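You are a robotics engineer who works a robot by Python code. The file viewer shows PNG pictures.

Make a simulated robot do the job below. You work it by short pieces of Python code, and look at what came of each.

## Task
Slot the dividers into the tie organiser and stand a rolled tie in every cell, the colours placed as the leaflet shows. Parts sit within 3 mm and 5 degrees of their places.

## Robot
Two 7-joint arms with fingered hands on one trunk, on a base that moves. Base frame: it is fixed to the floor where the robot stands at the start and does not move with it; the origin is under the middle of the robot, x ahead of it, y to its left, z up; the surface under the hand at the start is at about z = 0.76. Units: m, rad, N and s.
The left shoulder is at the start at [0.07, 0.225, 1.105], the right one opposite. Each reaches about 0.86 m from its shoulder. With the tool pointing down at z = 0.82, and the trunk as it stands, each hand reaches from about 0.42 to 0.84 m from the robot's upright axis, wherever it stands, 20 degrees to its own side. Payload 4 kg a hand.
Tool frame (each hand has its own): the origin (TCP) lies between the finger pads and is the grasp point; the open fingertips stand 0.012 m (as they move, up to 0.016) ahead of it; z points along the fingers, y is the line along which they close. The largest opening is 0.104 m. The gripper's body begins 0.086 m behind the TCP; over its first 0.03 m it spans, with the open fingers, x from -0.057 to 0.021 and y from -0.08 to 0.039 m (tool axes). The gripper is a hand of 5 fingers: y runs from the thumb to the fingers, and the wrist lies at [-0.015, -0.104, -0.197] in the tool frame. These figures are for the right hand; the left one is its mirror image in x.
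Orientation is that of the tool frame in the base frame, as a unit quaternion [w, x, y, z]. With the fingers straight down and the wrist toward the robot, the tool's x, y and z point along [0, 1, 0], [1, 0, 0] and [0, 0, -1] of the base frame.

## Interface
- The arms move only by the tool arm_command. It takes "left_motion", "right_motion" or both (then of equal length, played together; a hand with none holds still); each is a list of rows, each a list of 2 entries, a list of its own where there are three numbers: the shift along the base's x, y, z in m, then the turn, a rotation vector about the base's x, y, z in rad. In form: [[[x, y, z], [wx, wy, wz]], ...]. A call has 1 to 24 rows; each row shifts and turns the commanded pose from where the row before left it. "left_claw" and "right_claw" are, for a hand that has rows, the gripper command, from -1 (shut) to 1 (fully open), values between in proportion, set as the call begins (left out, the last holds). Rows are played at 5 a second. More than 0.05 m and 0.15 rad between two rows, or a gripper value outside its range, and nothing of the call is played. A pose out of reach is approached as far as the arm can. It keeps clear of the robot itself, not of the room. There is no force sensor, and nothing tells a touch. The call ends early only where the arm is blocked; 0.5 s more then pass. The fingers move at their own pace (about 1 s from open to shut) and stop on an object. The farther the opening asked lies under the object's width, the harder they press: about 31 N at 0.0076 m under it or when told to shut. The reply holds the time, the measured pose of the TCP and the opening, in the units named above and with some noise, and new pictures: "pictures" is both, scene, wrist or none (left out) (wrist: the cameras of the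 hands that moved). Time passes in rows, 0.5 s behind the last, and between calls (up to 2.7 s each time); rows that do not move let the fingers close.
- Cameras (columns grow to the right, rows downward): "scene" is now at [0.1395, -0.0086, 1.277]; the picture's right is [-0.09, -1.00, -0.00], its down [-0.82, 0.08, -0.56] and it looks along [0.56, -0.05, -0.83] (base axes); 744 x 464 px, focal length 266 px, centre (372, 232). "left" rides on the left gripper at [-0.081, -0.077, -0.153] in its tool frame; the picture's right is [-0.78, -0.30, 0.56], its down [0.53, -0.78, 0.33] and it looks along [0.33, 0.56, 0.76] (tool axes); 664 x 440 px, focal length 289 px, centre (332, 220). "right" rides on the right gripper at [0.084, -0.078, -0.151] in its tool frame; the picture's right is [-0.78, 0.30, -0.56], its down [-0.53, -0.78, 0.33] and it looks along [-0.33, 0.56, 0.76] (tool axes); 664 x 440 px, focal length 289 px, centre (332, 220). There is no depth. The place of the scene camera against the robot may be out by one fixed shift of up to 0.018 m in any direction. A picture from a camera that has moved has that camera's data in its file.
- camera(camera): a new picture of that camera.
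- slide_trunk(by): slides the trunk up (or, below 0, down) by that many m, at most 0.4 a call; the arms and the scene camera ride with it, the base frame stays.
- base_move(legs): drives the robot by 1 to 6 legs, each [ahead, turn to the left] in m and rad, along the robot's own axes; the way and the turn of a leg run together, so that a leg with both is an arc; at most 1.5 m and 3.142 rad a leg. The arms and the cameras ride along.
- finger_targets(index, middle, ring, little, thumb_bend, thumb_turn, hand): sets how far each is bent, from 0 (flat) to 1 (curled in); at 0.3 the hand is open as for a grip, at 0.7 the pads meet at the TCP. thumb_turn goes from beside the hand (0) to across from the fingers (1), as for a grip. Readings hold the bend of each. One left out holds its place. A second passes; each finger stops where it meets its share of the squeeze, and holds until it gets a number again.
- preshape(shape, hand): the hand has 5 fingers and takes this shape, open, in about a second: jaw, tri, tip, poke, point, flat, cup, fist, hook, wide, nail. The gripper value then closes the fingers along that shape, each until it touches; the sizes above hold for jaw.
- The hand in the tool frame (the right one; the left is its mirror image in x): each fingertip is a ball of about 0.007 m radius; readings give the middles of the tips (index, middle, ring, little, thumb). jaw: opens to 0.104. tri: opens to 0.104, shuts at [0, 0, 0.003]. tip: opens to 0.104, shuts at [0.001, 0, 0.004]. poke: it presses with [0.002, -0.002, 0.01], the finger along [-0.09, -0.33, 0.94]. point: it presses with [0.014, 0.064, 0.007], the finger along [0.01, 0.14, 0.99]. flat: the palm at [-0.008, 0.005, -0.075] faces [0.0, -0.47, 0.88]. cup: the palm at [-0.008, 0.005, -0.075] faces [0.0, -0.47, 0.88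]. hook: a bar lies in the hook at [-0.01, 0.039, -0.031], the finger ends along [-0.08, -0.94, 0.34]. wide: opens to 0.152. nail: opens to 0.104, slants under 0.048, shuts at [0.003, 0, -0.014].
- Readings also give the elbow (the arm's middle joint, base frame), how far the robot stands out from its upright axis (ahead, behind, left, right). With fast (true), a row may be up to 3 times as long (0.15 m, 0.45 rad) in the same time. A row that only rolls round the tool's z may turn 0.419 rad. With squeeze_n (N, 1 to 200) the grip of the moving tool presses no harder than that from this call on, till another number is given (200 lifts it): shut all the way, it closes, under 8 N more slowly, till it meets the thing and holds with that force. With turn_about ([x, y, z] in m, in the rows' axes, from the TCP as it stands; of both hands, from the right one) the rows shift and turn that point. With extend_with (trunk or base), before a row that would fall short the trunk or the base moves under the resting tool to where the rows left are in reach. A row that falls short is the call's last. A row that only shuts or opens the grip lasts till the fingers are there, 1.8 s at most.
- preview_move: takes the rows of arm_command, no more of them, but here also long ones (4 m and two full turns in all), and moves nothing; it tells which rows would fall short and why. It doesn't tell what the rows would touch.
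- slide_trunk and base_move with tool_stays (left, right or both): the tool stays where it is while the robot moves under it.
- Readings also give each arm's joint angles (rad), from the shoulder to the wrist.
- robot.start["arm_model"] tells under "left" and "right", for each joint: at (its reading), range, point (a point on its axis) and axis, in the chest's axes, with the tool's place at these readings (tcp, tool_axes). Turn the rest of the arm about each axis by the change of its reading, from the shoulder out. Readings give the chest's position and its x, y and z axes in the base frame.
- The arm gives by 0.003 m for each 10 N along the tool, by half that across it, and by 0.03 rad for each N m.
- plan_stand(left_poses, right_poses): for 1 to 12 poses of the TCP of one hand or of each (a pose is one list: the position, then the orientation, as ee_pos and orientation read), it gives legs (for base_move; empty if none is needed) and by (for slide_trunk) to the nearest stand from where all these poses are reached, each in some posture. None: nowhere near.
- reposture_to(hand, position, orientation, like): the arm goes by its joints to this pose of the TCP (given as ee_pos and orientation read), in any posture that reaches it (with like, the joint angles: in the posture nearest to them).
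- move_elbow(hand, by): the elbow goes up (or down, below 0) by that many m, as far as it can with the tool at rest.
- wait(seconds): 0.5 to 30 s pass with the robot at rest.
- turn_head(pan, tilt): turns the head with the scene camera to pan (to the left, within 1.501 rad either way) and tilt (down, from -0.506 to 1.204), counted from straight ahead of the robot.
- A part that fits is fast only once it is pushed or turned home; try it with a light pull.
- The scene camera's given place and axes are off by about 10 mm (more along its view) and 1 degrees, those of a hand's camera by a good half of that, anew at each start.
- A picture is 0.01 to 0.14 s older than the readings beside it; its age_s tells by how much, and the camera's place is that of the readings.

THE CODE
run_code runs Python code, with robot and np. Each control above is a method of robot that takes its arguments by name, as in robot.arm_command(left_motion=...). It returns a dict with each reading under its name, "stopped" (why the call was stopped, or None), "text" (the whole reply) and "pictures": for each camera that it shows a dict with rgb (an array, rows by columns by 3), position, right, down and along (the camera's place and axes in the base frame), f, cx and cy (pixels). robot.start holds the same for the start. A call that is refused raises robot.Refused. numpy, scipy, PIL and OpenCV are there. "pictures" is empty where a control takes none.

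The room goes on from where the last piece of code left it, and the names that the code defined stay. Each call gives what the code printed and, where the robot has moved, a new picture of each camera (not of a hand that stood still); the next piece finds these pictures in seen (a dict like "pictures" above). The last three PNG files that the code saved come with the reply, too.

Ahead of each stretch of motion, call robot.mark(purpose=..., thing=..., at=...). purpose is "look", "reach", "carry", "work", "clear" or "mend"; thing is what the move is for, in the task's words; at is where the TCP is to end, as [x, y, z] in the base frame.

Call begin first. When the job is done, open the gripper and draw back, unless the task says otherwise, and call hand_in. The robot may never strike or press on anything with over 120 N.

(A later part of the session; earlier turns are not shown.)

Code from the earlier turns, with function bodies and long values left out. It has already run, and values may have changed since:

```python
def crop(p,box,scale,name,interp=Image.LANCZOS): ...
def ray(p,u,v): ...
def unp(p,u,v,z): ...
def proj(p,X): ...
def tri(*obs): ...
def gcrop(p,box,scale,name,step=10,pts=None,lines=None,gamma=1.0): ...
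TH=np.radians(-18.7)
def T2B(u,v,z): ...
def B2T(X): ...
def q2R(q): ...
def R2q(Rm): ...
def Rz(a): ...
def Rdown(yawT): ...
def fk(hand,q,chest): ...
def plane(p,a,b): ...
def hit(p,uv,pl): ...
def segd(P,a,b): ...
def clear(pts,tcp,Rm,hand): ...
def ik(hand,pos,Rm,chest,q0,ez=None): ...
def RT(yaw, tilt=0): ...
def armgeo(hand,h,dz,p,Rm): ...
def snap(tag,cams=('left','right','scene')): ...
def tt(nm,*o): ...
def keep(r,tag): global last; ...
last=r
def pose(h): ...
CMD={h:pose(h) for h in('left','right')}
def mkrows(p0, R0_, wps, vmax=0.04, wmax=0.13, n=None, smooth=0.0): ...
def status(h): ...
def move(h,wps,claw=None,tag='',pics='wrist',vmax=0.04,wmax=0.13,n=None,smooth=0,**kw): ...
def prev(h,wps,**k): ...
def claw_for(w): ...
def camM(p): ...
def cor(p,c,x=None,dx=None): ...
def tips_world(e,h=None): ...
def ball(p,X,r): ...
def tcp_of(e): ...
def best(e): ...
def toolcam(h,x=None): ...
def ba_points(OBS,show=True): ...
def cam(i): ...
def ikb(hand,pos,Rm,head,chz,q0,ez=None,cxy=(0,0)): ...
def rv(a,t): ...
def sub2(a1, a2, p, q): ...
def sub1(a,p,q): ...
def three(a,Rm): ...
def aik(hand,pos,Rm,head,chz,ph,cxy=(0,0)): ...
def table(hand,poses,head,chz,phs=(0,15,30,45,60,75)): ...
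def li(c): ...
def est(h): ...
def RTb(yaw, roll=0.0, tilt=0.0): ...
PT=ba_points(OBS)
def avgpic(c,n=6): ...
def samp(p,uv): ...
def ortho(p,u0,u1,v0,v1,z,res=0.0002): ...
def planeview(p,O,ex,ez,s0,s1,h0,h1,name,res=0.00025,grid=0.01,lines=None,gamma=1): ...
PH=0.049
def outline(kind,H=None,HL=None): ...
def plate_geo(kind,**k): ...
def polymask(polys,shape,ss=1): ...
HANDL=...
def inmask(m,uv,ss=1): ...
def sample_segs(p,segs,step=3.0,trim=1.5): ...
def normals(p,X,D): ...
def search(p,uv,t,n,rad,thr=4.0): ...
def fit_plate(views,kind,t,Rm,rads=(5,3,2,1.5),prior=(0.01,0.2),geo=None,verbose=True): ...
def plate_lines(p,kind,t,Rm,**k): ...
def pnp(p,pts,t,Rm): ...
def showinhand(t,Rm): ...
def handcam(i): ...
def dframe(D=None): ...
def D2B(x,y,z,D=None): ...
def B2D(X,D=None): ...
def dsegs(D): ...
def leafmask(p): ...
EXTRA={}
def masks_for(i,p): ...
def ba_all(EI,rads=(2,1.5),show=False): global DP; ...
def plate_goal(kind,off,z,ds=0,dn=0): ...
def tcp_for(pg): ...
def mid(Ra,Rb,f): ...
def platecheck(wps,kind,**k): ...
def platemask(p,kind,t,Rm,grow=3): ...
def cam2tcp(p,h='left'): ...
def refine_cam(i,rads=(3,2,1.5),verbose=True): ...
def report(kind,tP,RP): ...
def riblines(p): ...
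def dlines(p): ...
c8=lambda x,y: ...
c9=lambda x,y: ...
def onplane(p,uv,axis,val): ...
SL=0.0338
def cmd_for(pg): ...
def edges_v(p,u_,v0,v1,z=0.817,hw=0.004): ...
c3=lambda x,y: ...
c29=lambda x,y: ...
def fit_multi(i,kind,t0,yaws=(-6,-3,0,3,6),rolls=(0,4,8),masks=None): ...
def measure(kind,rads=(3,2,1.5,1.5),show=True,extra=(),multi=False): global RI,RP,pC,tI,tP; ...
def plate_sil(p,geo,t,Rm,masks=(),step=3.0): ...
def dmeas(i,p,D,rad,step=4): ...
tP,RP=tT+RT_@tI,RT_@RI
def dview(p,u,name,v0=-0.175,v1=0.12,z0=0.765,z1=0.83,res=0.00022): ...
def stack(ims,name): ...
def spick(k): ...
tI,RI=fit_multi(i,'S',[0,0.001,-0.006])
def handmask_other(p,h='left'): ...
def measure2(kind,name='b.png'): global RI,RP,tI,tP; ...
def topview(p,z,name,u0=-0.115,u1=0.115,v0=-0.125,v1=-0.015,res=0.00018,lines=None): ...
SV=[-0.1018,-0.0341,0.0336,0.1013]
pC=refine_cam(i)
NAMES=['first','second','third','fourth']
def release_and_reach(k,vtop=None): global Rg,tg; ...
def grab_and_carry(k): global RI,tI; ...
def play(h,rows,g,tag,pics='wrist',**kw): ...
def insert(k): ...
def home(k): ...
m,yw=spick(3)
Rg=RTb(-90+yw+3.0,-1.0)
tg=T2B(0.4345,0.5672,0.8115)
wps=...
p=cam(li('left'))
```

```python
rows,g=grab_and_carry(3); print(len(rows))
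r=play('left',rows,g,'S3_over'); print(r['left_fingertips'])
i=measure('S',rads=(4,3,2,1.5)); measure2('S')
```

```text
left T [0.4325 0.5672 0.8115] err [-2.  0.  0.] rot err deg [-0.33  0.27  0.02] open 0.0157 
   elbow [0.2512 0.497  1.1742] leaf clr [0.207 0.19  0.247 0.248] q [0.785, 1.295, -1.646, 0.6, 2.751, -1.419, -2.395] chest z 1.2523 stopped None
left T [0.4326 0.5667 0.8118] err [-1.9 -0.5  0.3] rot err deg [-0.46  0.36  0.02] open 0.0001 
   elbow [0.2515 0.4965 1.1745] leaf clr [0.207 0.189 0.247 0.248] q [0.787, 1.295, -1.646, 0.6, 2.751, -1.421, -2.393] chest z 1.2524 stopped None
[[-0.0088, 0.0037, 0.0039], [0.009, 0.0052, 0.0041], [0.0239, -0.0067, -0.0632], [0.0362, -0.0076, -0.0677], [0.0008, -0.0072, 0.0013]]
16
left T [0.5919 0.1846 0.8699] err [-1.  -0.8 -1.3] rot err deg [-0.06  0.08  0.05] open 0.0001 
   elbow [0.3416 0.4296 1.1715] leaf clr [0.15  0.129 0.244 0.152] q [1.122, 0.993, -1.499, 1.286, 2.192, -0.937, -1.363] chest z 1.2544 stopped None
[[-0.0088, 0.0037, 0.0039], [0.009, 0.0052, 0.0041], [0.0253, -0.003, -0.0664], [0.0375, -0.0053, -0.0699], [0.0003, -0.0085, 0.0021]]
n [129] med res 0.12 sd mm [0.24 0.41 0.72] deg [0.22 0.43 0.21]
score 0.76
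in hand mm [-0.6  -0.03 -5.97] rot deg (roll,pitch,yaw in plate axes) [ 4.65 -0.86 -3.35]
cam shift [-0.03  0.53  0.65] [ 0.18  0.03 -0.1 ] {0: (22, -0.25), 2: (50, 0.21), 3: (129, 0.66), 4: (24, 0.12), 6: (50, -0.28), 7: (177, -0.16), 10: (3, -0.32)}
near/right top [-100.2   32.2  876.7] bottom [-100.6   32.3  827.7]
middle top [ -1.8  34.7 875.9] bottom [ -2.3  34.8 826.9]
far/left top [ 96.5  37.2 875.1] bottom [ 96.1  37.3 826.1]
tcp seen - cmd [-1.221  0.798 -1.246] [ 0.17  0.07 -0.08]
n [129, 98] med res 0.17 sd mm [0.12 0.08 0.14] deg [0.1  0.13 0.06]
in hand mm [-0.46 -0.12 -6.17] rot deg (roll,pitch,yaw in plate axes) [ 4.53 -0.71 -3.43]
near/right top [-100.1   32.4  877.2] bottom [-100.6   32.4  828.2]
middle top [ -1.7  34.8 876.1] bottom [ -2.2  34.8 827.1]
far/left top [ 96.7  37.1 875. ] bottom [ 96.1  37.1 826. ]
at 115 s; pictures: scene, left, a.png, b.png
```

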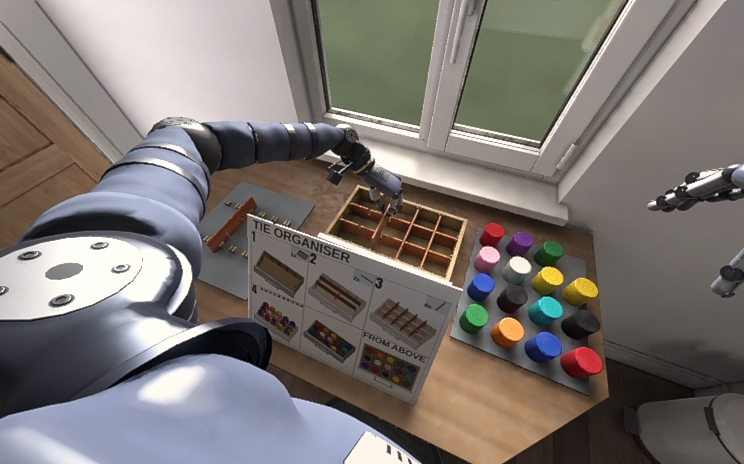

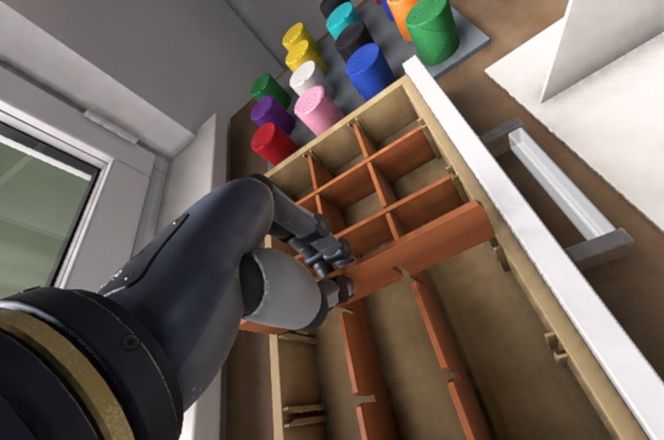

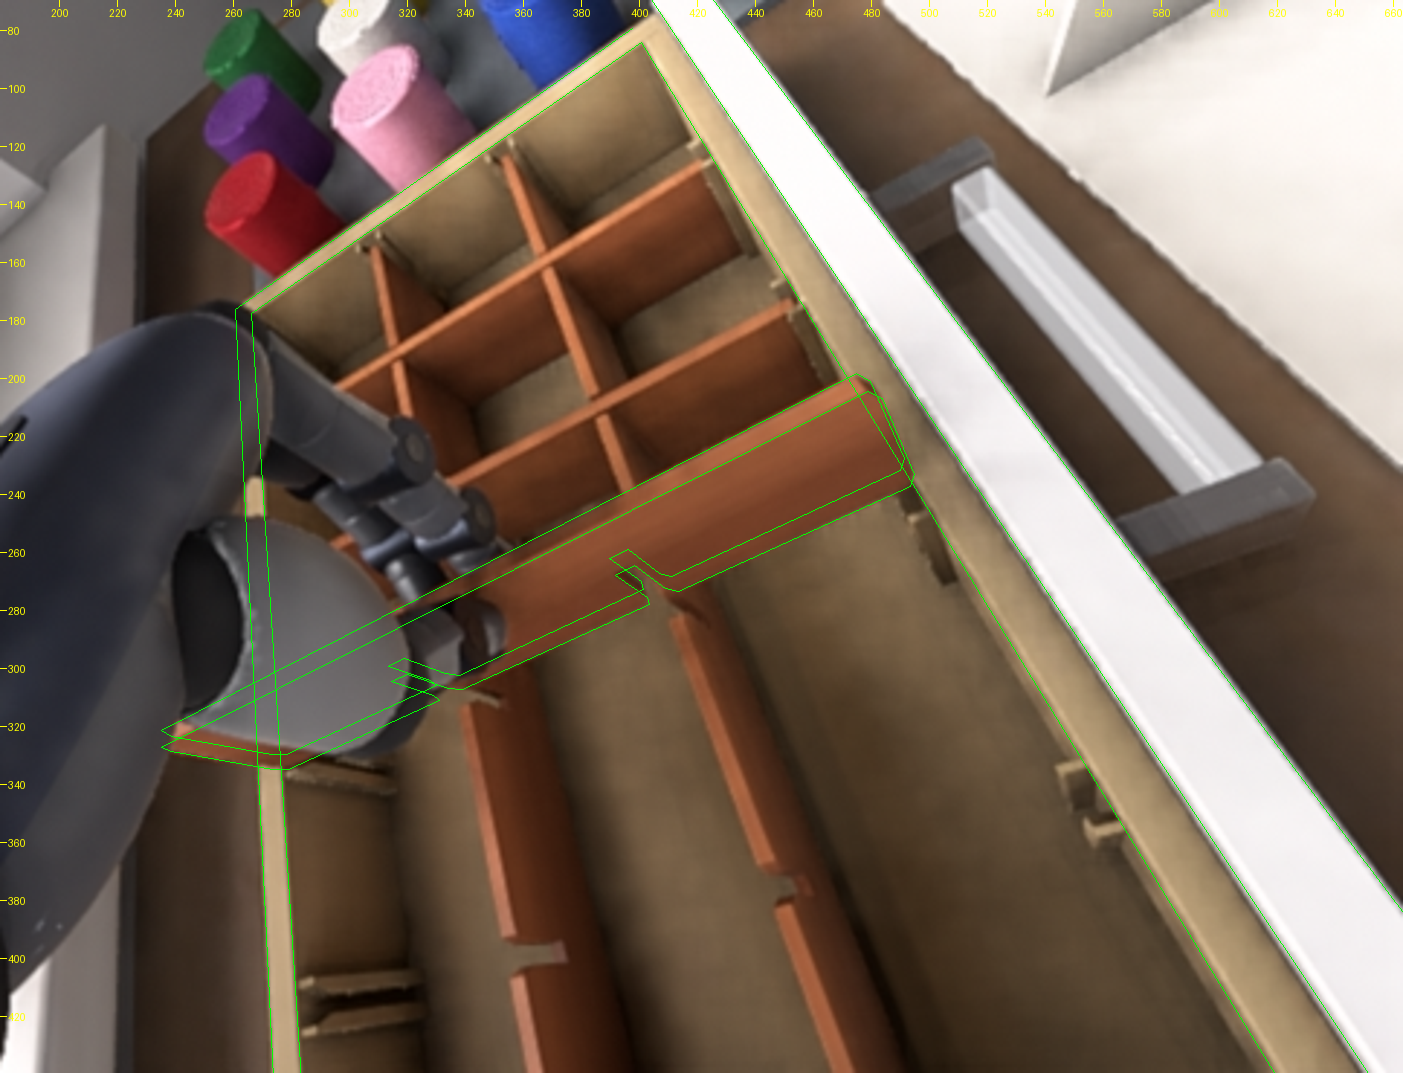

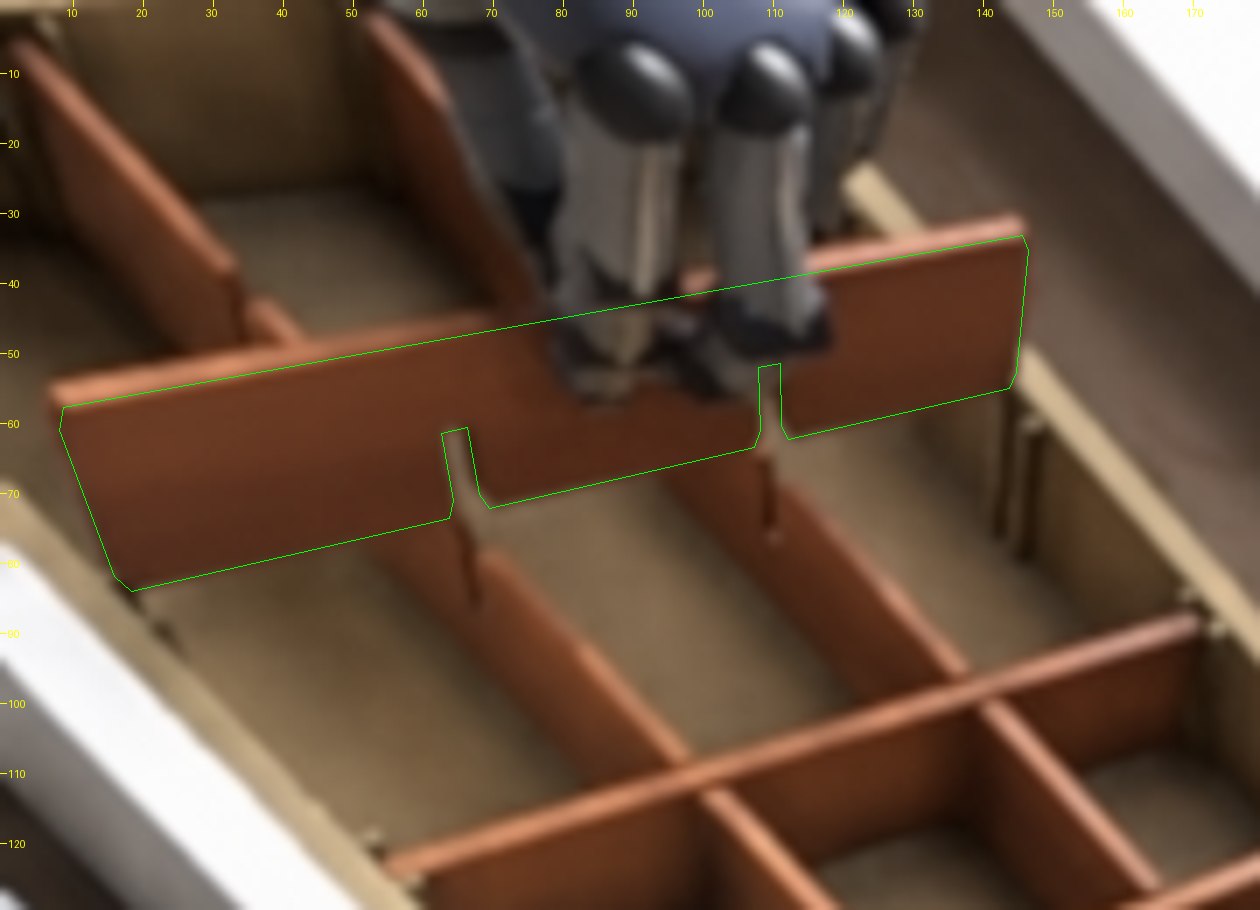

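```python
g=cmd_for(plate_goal('S',SV[2],0.8252+PH))
r=move('left',[g],tag='S3_al',n=2); print(r['left_fingertips'])
i=measure('S',show=False); measure2('S')
ln=[[(-0.11,v),(0.11,v)] for v in SV]+[[(u,-0.17),(u,0.17)] for u in (-SL,SL)]
_=topview(pC,0.8178,'a.png',lines=ln,v0=SV[2]-0.025,v1=SV[2]+0.085)
```

```text
left T [0.5941 0.1842 0.8698] err [-0.4  0.   0.5] rot err deg [-0.29  0.02  0.3 ] open 0.0001 
   elbow [0.3412 0.4321 1.1668] leaf clr [0.148 0.129 0.246 0.155] q [1.119, 0.983, -1.491, 1.271, 2.196, -0.948, -1.391] chest z 1.2546 stopped None
[[-0.0088, 0.0037, 0.0039], [0.009, 0.0052, 0.0041], [0.0253, -0.003, -0.0664], [0.0375, -0.0053, -0.0699], [0.0003, -0.0085, 0.0021]]
n [128] med res 0.12 sd mm [0.22 0.36 0.63] deg [0.2  0.37 0.17]
score 0.73
in hand mm [-0.46 -0.13 -6.22] rot deg (roll,pitch,yaw in plate axes) [ 4.61 -0.68 -3.43]
cam shift [ 0.04  0.56 -0.41] [ 0.1   0.13 -0.3 ] {0: (22, -0.25), 2: (48, 0.22), 3: (138, 0.37), 4: (24, 0.16), 6: (50, -0.27), 7: (170, -0.13), 10: (3, -0.45)}
near/right top [-97.6  33.6 875.7] bottom [-97.7  33.4 826.7]
middle top [  0.8  33.8 875.5] bottom [  0.7  33.5 826.5]
far/left top [ 99.2  33.9 875.3] bottom [ 99.1  33.7 826.3]
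tcp seen - cmd [-0.3781  0.9249 -0.0303] [-0.19  0.16 -0.01]
n [129, 101] med res 0.16 sd mm [0.1  0.09 0.14] deg [0.11 0.13 0.06]
in hand mm [-0.53  0.04 -5.83] rot deg (roll,pitch,yaw in plate axes) [ 4.65 -0.85 -3.35]
near/right top [-97.6  33.3 875. ] bottom [-97.6  33.1 826. ]
middle top [  0.8  33.6 875.1] bottom [  0.8  33.4 826.1]
far/left top [ 99.2  33.8 875.2] bottom [ 99.2  33.6 826.2]
at 115 s; pictures: scene, b.png, a.png
```

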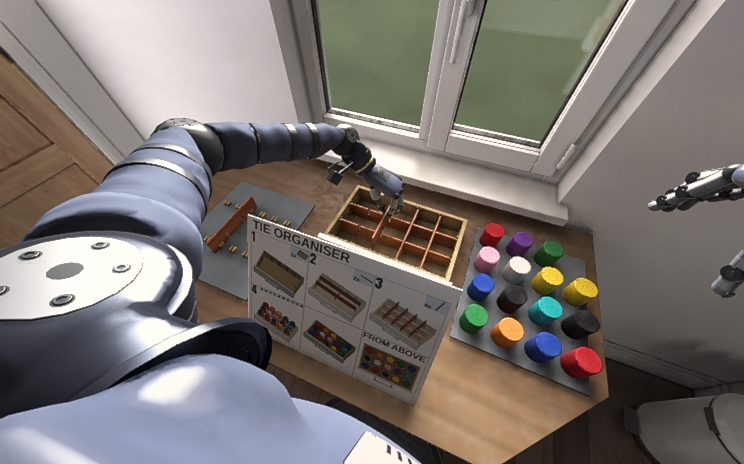

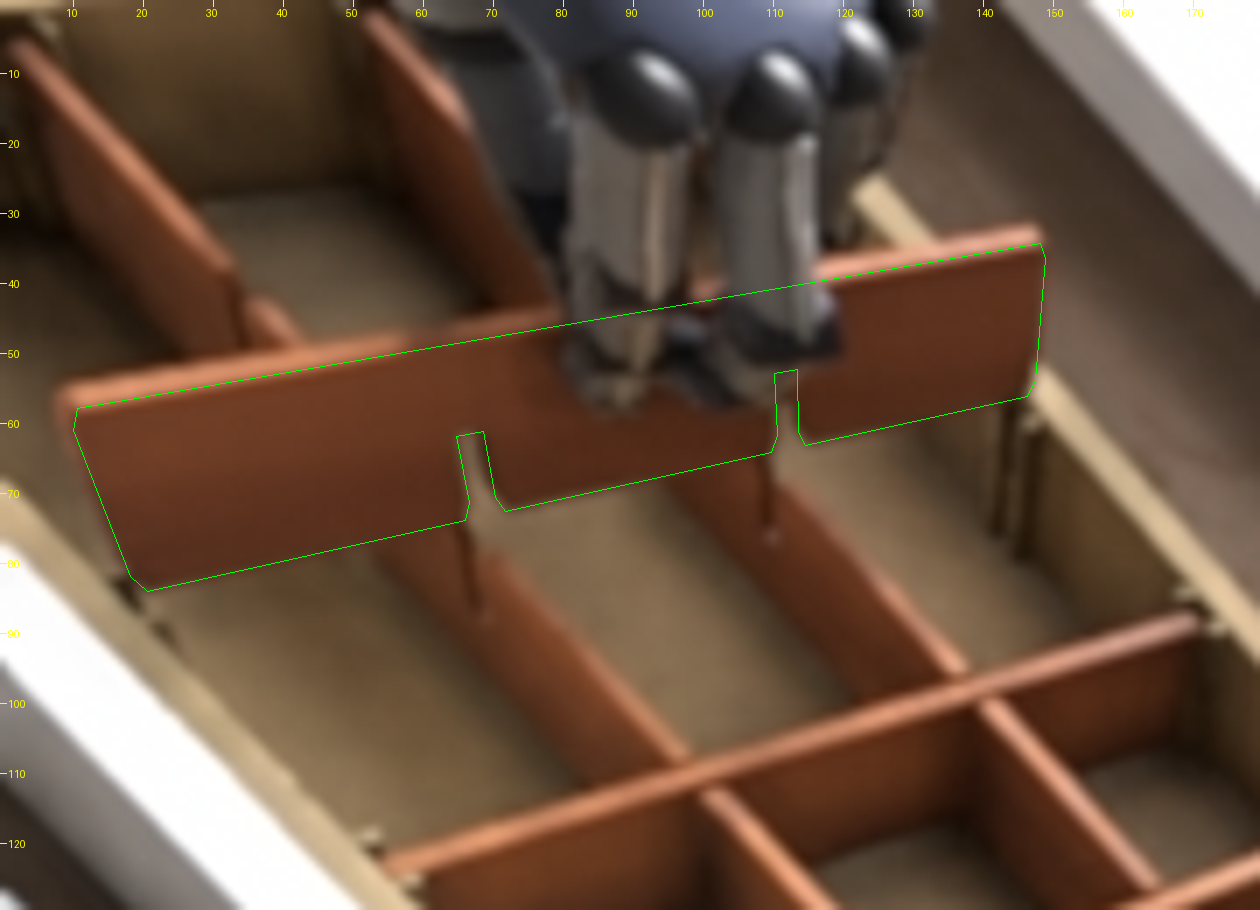

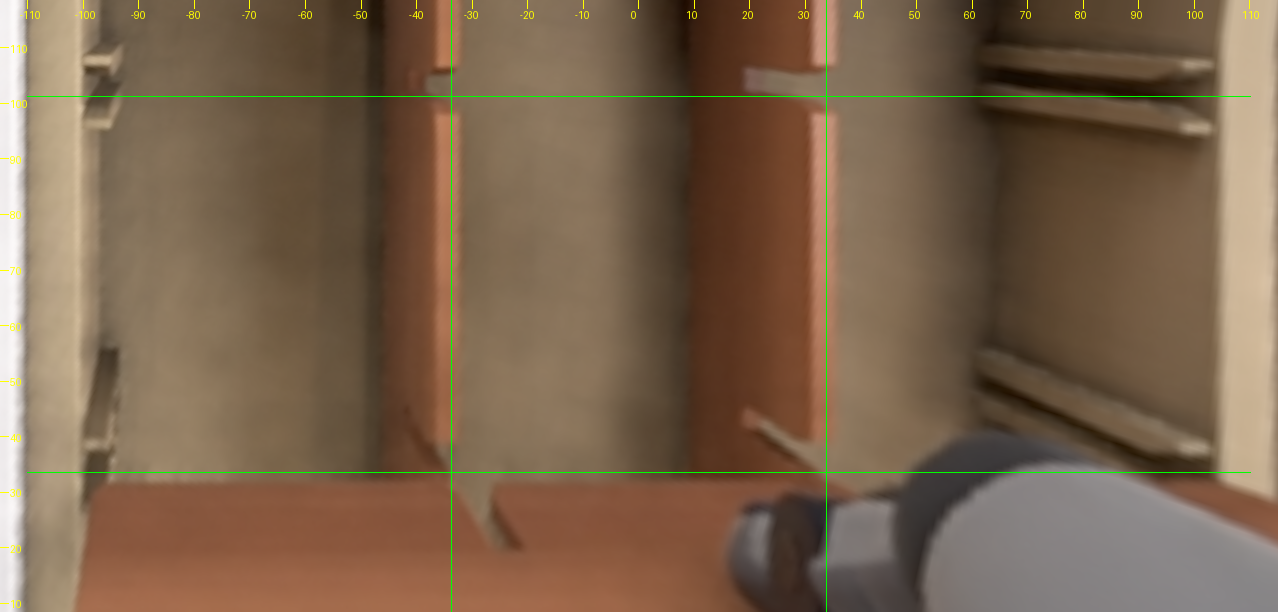

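```python
import inspect
report('S',tP,RP)
```

```text
near/right top [-97.6  33.3 875. ] bottom [-97.6  33.1 826. ]
middle top [  0.8  33.6 875.1] bottom [  0.8  33.4 826.1]
far/left top [ 99.2  33.8 875.2] bottom [ 99.2  33.6 826.2]
at 115 s; pictures: none, as the robot has not moved
```

```python
SV[2]=0.0340
plate_goal.__defaults__=(-0.0003,0)
ok3=insert(3); print(ok3)
if ok3: home(3)
```

```text
left T [0.592  0.1839 0.8291] err [-1.5 -0.7 -1.1] rot err deg [-0.55  0.09  0.46] open 0.0001 
   elbow [0.3437 0.417  1.1484] leaf clr [0.125 0.106 0.248 0.16 ] q [1.037, 0.929, -1.468, 1.183, 2.21, -0.925, -1.47] chest z 1.2546 stopped None
same pose score 0.45 give mm -1.6
False
at 118 s; pictures: scene, left, b.png
```

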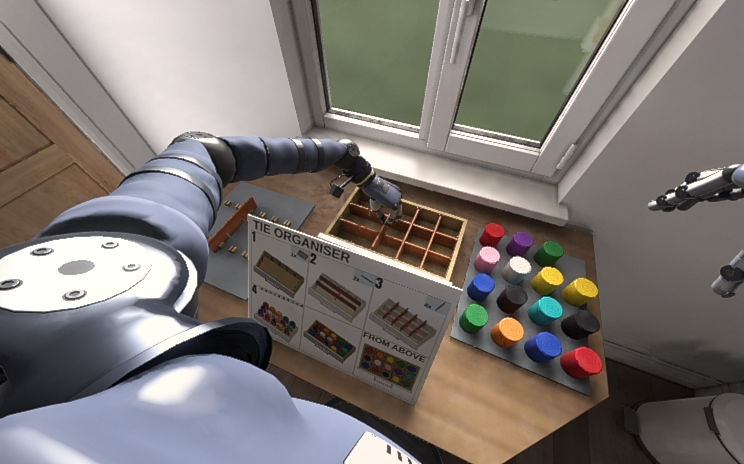

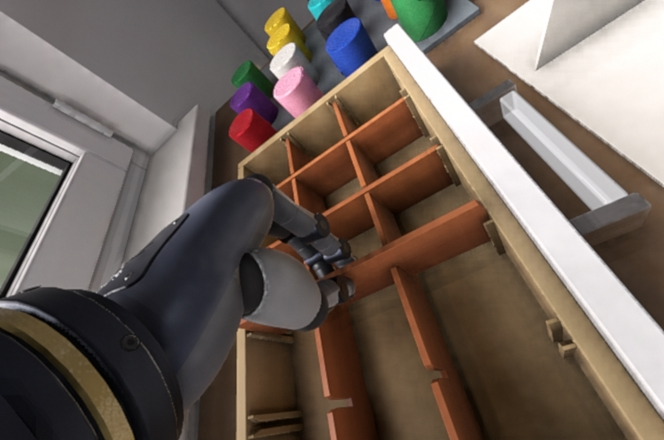

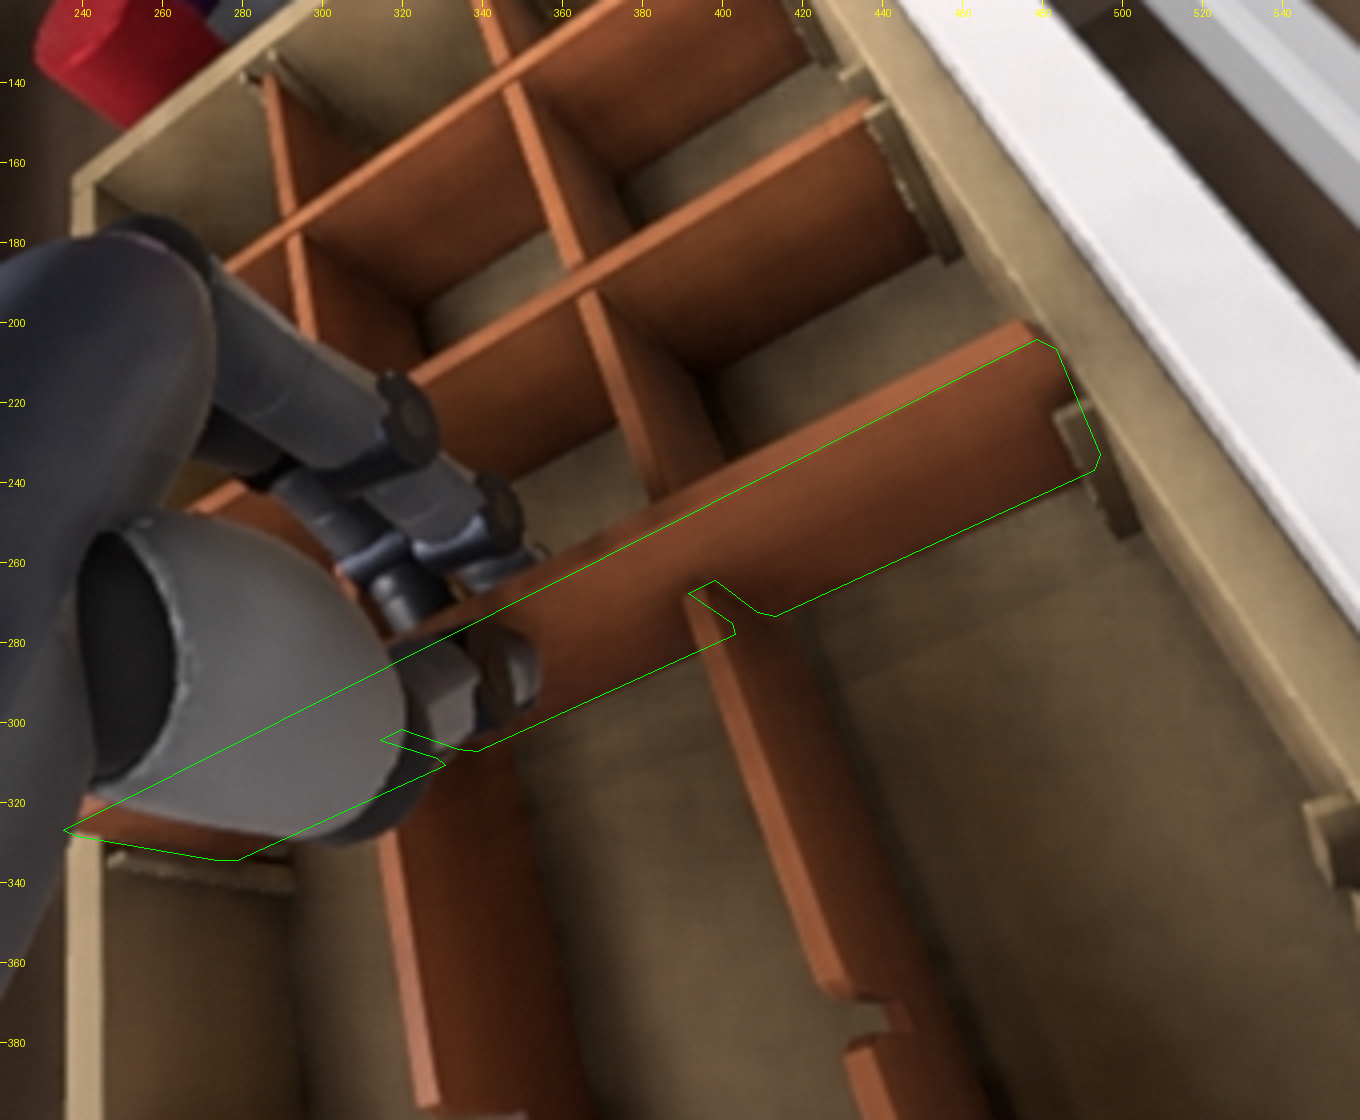

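```python
i=avgpic('left',4); EXTRA[i]=[platemask(handcam(i),'S',tI,RI,8)]; pC=refine_cam(i)
tT,RT_=cam2tcp(pC); tP,RP=tT+RT_@tI,RT_@RI; report('S',tP,RP)
print('tcp seen - cmd',B2T(tT-CMD['left'][0])*1000)
gcrop(pC,(300,150,540,330),5.5,'a.png',20,lines=plate_lines(pC,'S',tP,RP))
_=snap('m2',('right',)); iR=avgpic('right',4); p=cam(iR); hm=handmask_other(p); EXTRA[iR]=hm+[platemask(p,'S',tP,RP,2)]
pR=refine_cam(iR)
uv=proj(pR,tP); u0,v0=int(max(0,uv[0]-90)),int(max(0,uv[1]-60)); gcrop(pR,(u0,v0,u0+180,v0+130),7,'b.png',10,lines=plate_lines(pR,'S',tP,RP)[1:])
```

```text
cam shift [0.28 2.75 0.9 ] [-0.09  0.1  -0.23] {0: (30, -0.21), 2: (56, 0.26), 3: (156, 0.34), 4: (30, 0.19), 6: (58, -0.32), 7: (172, -0.28), 10: (4, -0.28)}
near/right top [-99.3  34.2 836. ] bottom [-99.3  33.9 787. ]
middle top [ -0.9  34.5 836. ] bottom [ -0.9  34.2 787. ]
far/left top [ 97.5  34.9 835.9] bottom [ 97.5  34.6 786.9]
tcp seen - cmd [-0.9626  1.4217 -0.0421]
cam shift [-0.41  0.22  0.4 ] [ 0.09 -0.02  0.  ] {0: (39, 0.23), 2: (35, 0.34), 3: (46, -0.16), 4: (45, -0.09), 6: (36, -0.26), 7: (54, -0.1), 8: (54, 0.17), 10: (2, 0.23)}
at 118 s; pictures: a.png, b.png
```

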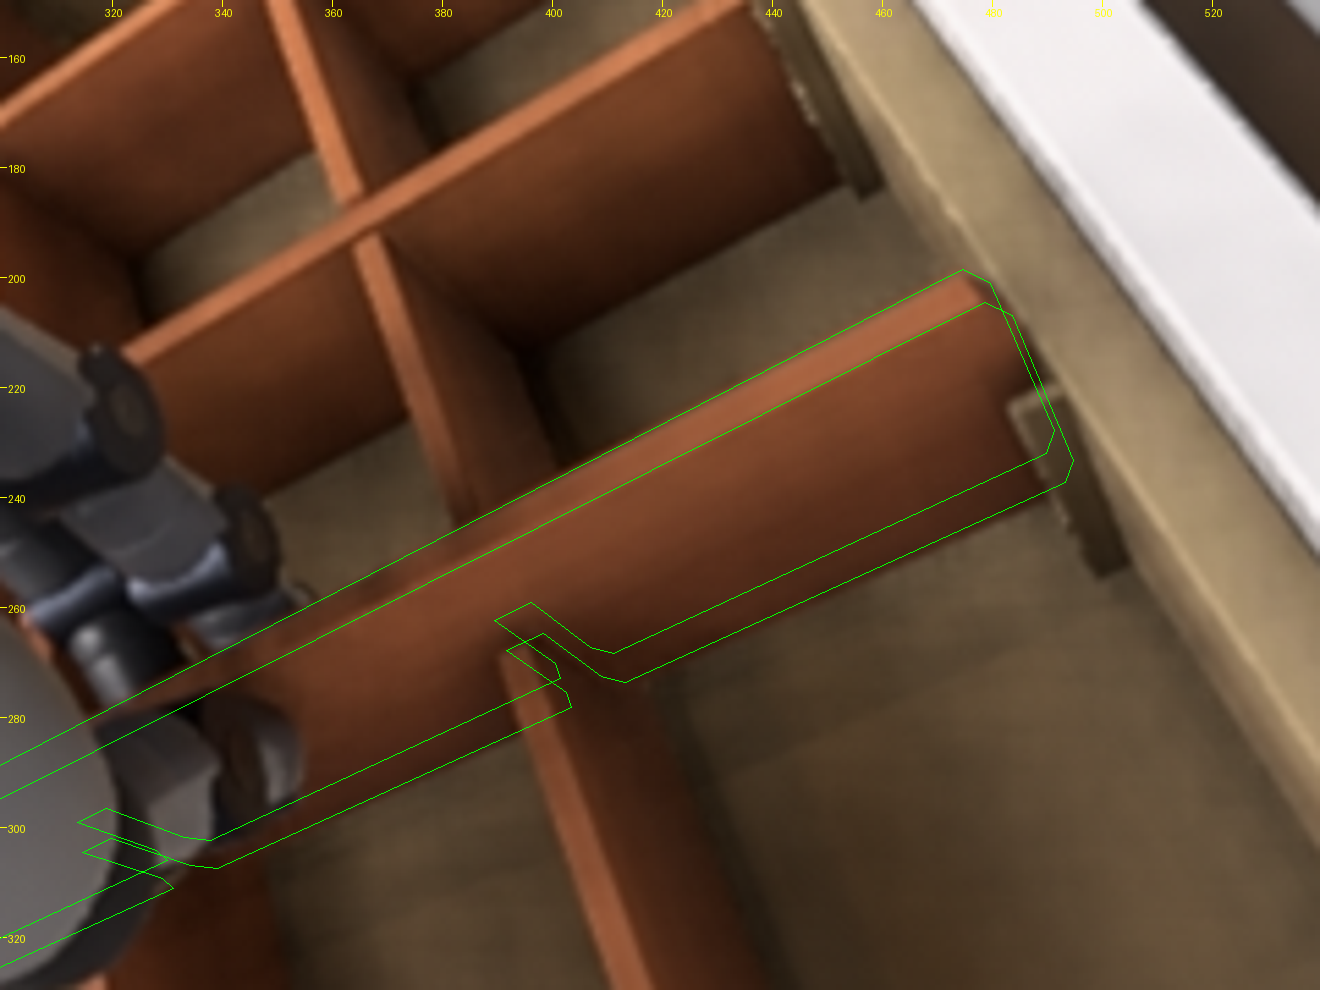

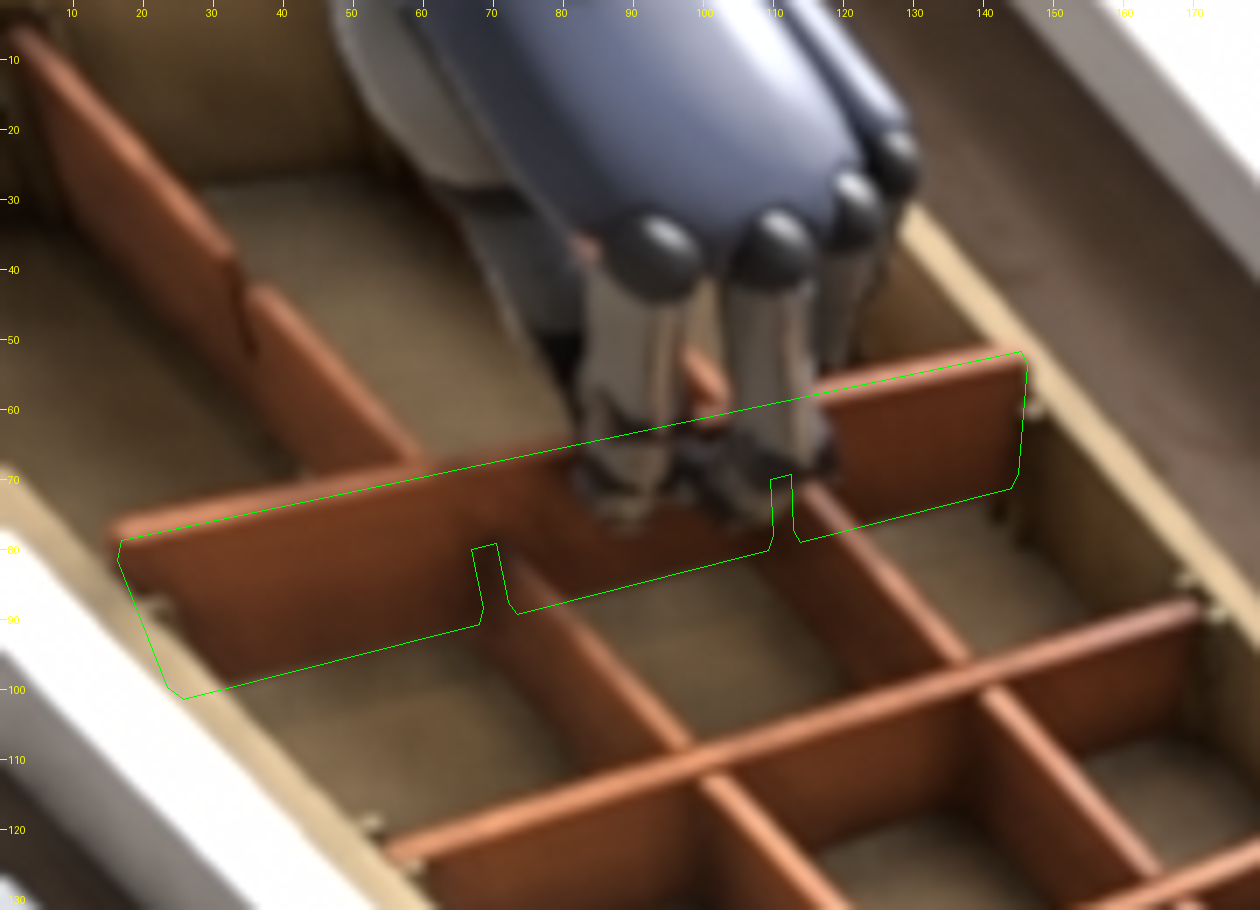

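```python
home(3)
m,yw=spick(4); print(m,yw)
```

```text
left T [0.5941 0.1837 0.8115] err [ 0.6 -1.   1.1] rot err deg [-0.55  0.09  0.46] open 0.0001 
   elbow [0.3466 0.4085 1.1383] leaf clr [0.113 0.096 0.251 0.168] q [1.0, 0.895, -1.452, 1.126, 2.218, -0.923, -1.515] chest z 1.2546 stopped None
cam shift [ 0.04  3.78 -0.34] [-0.1   0.14 -0.23] {0: (32, -0.16), 2: (59, 0.29), 3: (173, 0.51), 4: (31, 0.11), 6: (60, -0.33), 7: (168, -0.41), 10: (4, -0.09)}
[0.4327 0.614  0.8143] 1.3105673597961016
at 119 s; pictures: scene, left, a.png
```

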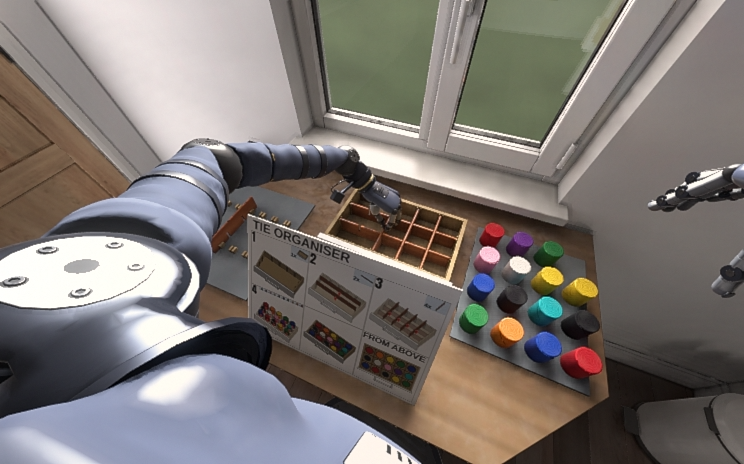

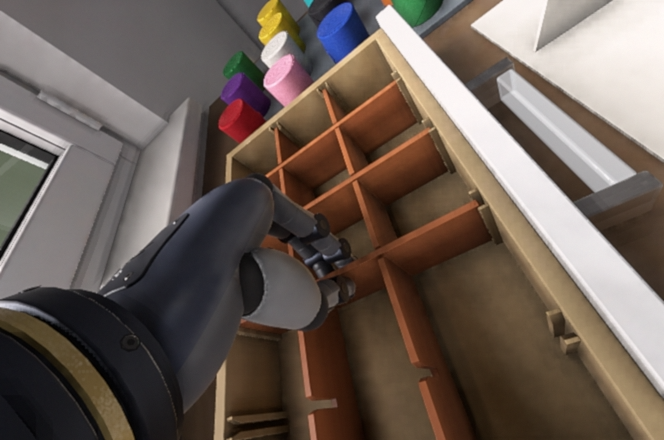

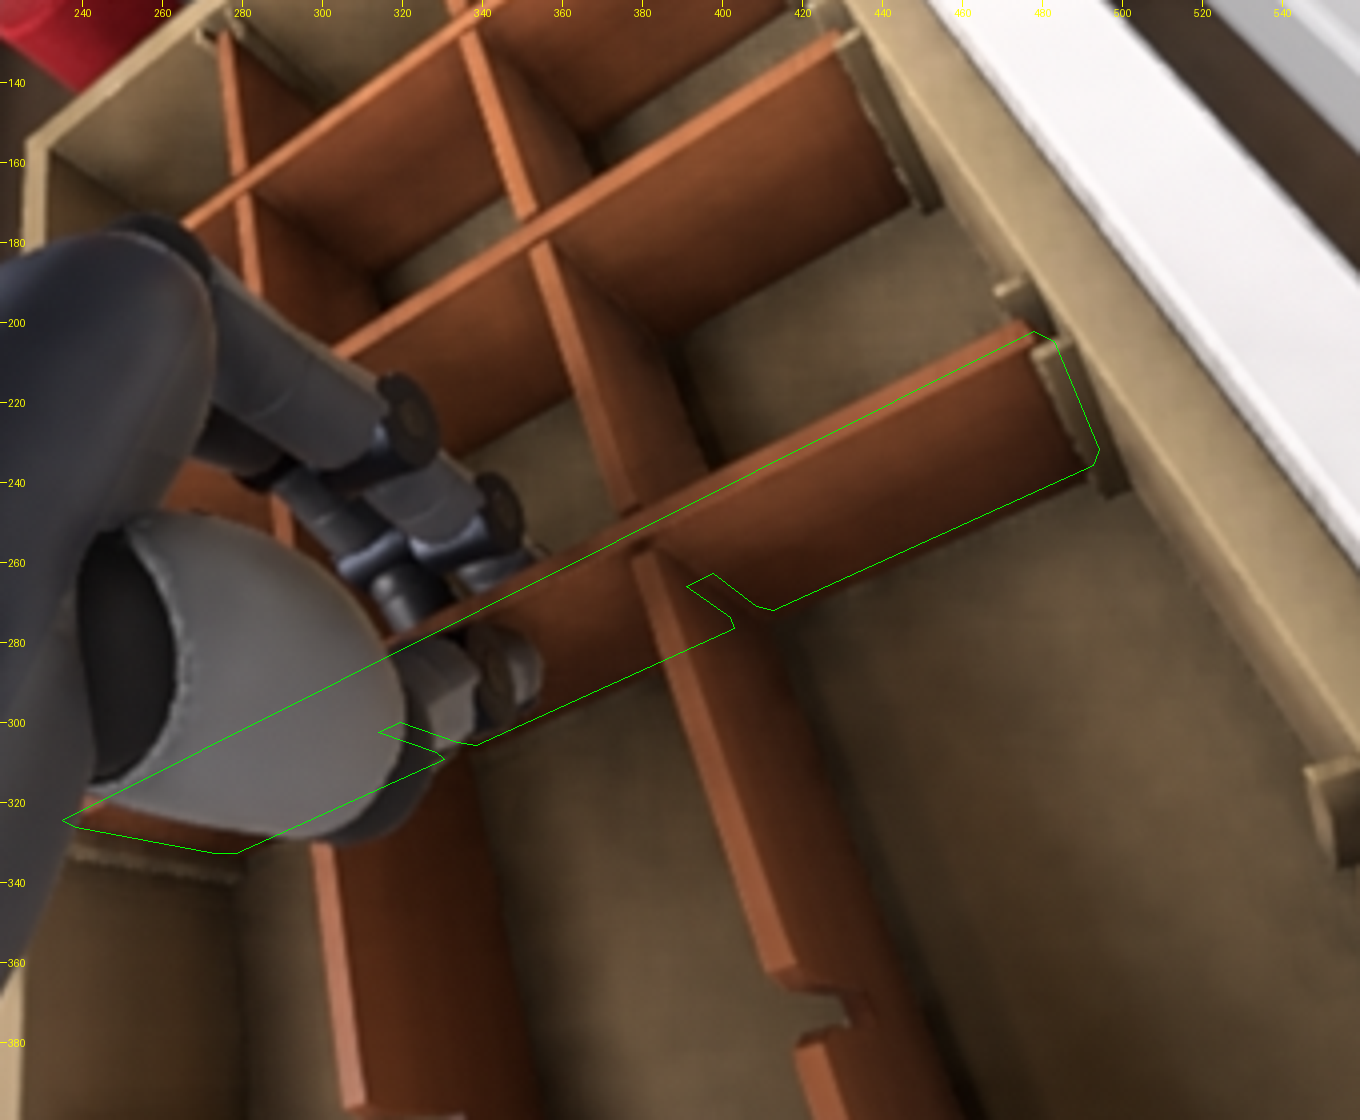

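```python
m,yw=spick(4); 
for roll in (-3,0):
  Rg=RTb(-90+yw+3,roll); 
  for z in (0.8115,0.85,0.88,0.91,0.93):
    tg=T2B(m[0]-0.0003,m[1]+0.0003,z)
    out=[]
    for chz in (1.254,1.22,1.19,1.17,1.15):
        s=[(o[1],ph,o[2].min(),o[0]) for ph in range(-20,90,10) for o in aik('left',tg,Rg,-0.524,chz,ph)]
        s=[x for x in s if abs(x[3][0]-1.0)<1.3 and x[3][4]>0.5]
        if s:
            b=max(s,key=lambda x:min(x[0],0.3)+min(x[2],0.1)*3); out.append(f"{chz}: ph{b[1]} mg{b[0]:.2f} clr{b[2]:.3f} q4 {b[3][3]:.2f} q5 {b[3][4]:.2f}")
        else: out.append(f'{chz}: -')
    print(roll,z,' | '.join(out))
print(last['chest position'])
print(robot.start['arm_model']['left']['range'])
```

```text
-3 0.8115 1.254: - | 1.22: - | 1.19: - | 1.17: ph30 mg0.26 clr0.151 q4 0.32 q5 2.53 | 1.15: ph30 mg0.29 clr0.163 q4 0.44 q5 2.54
-3 0.85 1.254: - | 1.22: - | 1.19: ph30 mg0.29 clr0.184 q4 0.43 q5 2.54 | 1.17: ph30 mg0.29 clr0.188 q4 0.51 q5 2.55 | 1.15: ph30 mg0.29 clr0.189 q4 0.57 q5 2.56
-3 0.88 1.254: - | 1.22: ph30 mg0.29 clr0.205 q4 0.43 q5 2.54 | 1.19: ph30 mg0.29 clr0.208 q4 0.54 q5 2.56 | 1.17: ph30 mg0.29 clr0.206 q4 0.59 q5 2.57 | 1.15: ph20 mg0.24 clr0.202 q4 0.63 q5 2.42
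-3 0.91 1.254: ph30 mg0.28 clr0.224 q4 0.41 q5 2.54 | 1.22: ph30 mg0.29 clr0.229 q4 0.54 q5 2.56 | 1.19: ph30 mg0.28 clr0.225 q4 0.61 q5 2.57 | 1.17: ph20 mg0.24 clr0.218 q4 0.64 q5 2.43 | 1.15: ph10 mg0.18 clr0.209 q4 0.67 q5 2.29
-3 0.93 1.254: ph30 mg0.29 clr0.243 q4 0.50 q5 2.55 | 1.22: ph30 mg0.29 clr0.242 q4 0.59 q5 2.57 | 1.19: ph20 mg0.24 clr0.231 q4 0.64 q5 2.43 | 1.17: ph10 mg0.18 clr0.221 q4 0.67 q5 2.29 | 1.15: ph10 mg0.16 clr0.215 q4 0.68 q5 2.31
0 0.8115 1.254: - | 1.22: - | 1.19: ph10 mg0.32 clr0.167 q4 0.42 q5 2.16 | 1.17: ph10 mg0.32 clr0.175 q4 0.52 q5 2.17 | 1.15: ph10 mg0.31 clr0.179 q4 0.59 q5 2.19
0 0.85 1.254: - | 1.22: ph10 mg0.32 clr0.192 q4 0.47 q5 2.16 | 1.19: ph10 mg0.31 clr0.198 q4 0.58 q5 2.18 | 1.17: ph10 mg0.30 clr0.198 q4 0.64 q5 2.20 | 1.15: ph20 mg0.33 clr0.200 q4 0.68 q5 2.37
0 0.88 1.254: ph10 mg0.32 clr0.208 q4 0.44 q5 2.16 | 1.22: ph10 mg0.31 clr0.215 q4 0.58 q5 2.18 | 1.19: ph20 mg0.34 clr0.219 q4 0.66 q5 2.37 | 1.17: ph20 mg0.33 clr0.216 q4 0.70 q5 2.38 | 1.15: ph20 mg0.31 clr0.213 q4 0.73 q5 2.39
0 0.91 1.254: ph10 mg0.32 clr0.233 q4 0.57 q5 2.18 | 1.22: ph20 mg0.34 clr0.239 q4 0.66 q5 2.37 | 1.19: ph20 mg0.32 clr0.233 q4 0.72 q5 2.39 | 1.17: ph10 mg0.25 clr0.224 q4 0.74 q5 2.24 | 1.15: ph10 mg0.23 clr0.218 q4 0.76 q5 2.26
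0 0.93 1.254: ph10 mg0.31 clr0.247 q4 0.63 q5 2.20 | 1.22: ph20 mg0.33 clr0.249 q4 0.70 q5 2.38 | 1.19: ph10 mg0.25 clr0.236 q4 0.74 q5 2.24 | 1.17: ph10 mg0.23 clr0.230 q4 0.76 q5 2.26 | 1.15: ph20 mg0.26 clr0.229 q4 0.77 q5 2.43
[-0.0007, -0.0004, 1.2546]
[[-1.15192, 2.96706], [-0.40143, 2.56563], [-2.56563, 2.56563], [0.03491, 2.51327], [-2.86234, 2.86234], [-2.00713, 2.00713], [-3.00197, 3.00197]]
at 119 s; pictures: none, as the robot has not moved
```

```python
wps=release_and_reach(4)
c,Rc=CMD['left']
m,yw=spick(4); Rg=RTb(-90+yw+3.5,0.0); tg=T2B(m[0]-0.0003,m[1]+0.0003,0.8115)
wps=[(c+[0,0,0.045],Rc),(T2B(0.59,0.245,0.89),mid(Rc,Rg,0.4)),(T2B(0.545,0.42,0.90),Rg),(T2B(0.45,m[1]-0.02,0.91),Rg),(tg+[0,0,0.098],Rg)]
rows=mkrows(c,Rc,wps,smooth=1); print(len(rows))
print(robot.preview_move(left_motion=rows)['text'])
```

```text
left T [0.5929 0.1832 0.8101] err [-0.6 -1.5 -0.6] rot err deg [-0.55  0.09  0.46] open 0.0156 
   elbow [0.3466 0.4085 1.1383] leaf clr [0.112 0.095 0.25  0.168] q [0.998, 0.894, -1.452, 1.124, 2.218, -0.922, -1.517] chest z 1.2546 stopped None
15
every row is in reach
left fingertips at the last pose, as now bent (base frame): [[0.594, 0.43, 0.905], [0.611, 0.426, 0.905], [0.632, 0.444, 0.965], [0.643, 0.442, 0.972], [0.61, 0.459, 0.906]]
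at 120 s; pictures: scene, left
```

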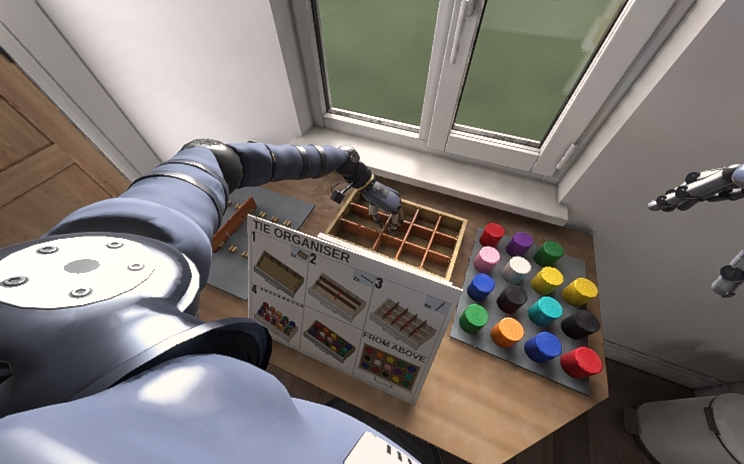

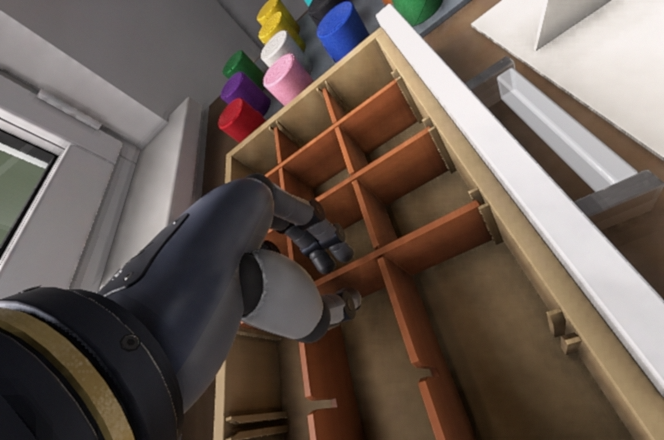

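```python
r=play('left',rows,wps[-1],'toS4')
iA=li('left')
chz0=last['chest position'][2]
r=keep(robot.slide_trunk(by=-0.07),'trunk'); 
dz=last['chest position'][2]-chz0; print(dz)
CMD['left']=(CMD['left'][0]+[0,0,dz],CMD['left'][1]); status('left')
_=snap('S4hover',('left',)); i=avgpic('left',3); p=cam(i)
Rp=Rz(TH+np.radians(yw)); tp=T2B(m[0],m[1],0.817)
gcrop(p,(180,70,664,440),2.9,'a.png',20,lines=plate_lines(p,'S',tp,Rp))
```

```text
left T [0.4317 0.6141 0.9075] err [-0.7 -0.2 -2. ] rot err deg [-0.5   0.13  0.34] open 0.0156 
   elbow [0.2291 0.5152 1.2088] leaf clr [0.247 0.242 0.254 0.292] q [0.82, 1.41, -1.361, 0.567, 2.485, -1.621, -2.297] chest z 1.2569 stopped None
-0.06959999999999988
left T [0.4305 0.6123 0.8393] err [-1.9 -2.  -0.6] rot err deg [-0.38  0.15  0.34] open 0.0156 
   elbow [0.236  0.5097 1.1393] leaf clr [0.198 0.2   0.271 0.288] q [0.833, 1.412, -1.375, 0.571, 2.487, -1.62, -2.293] chest z 1.1873 stopped None
at 125 s; pictures: scene, right, left, a.png
```

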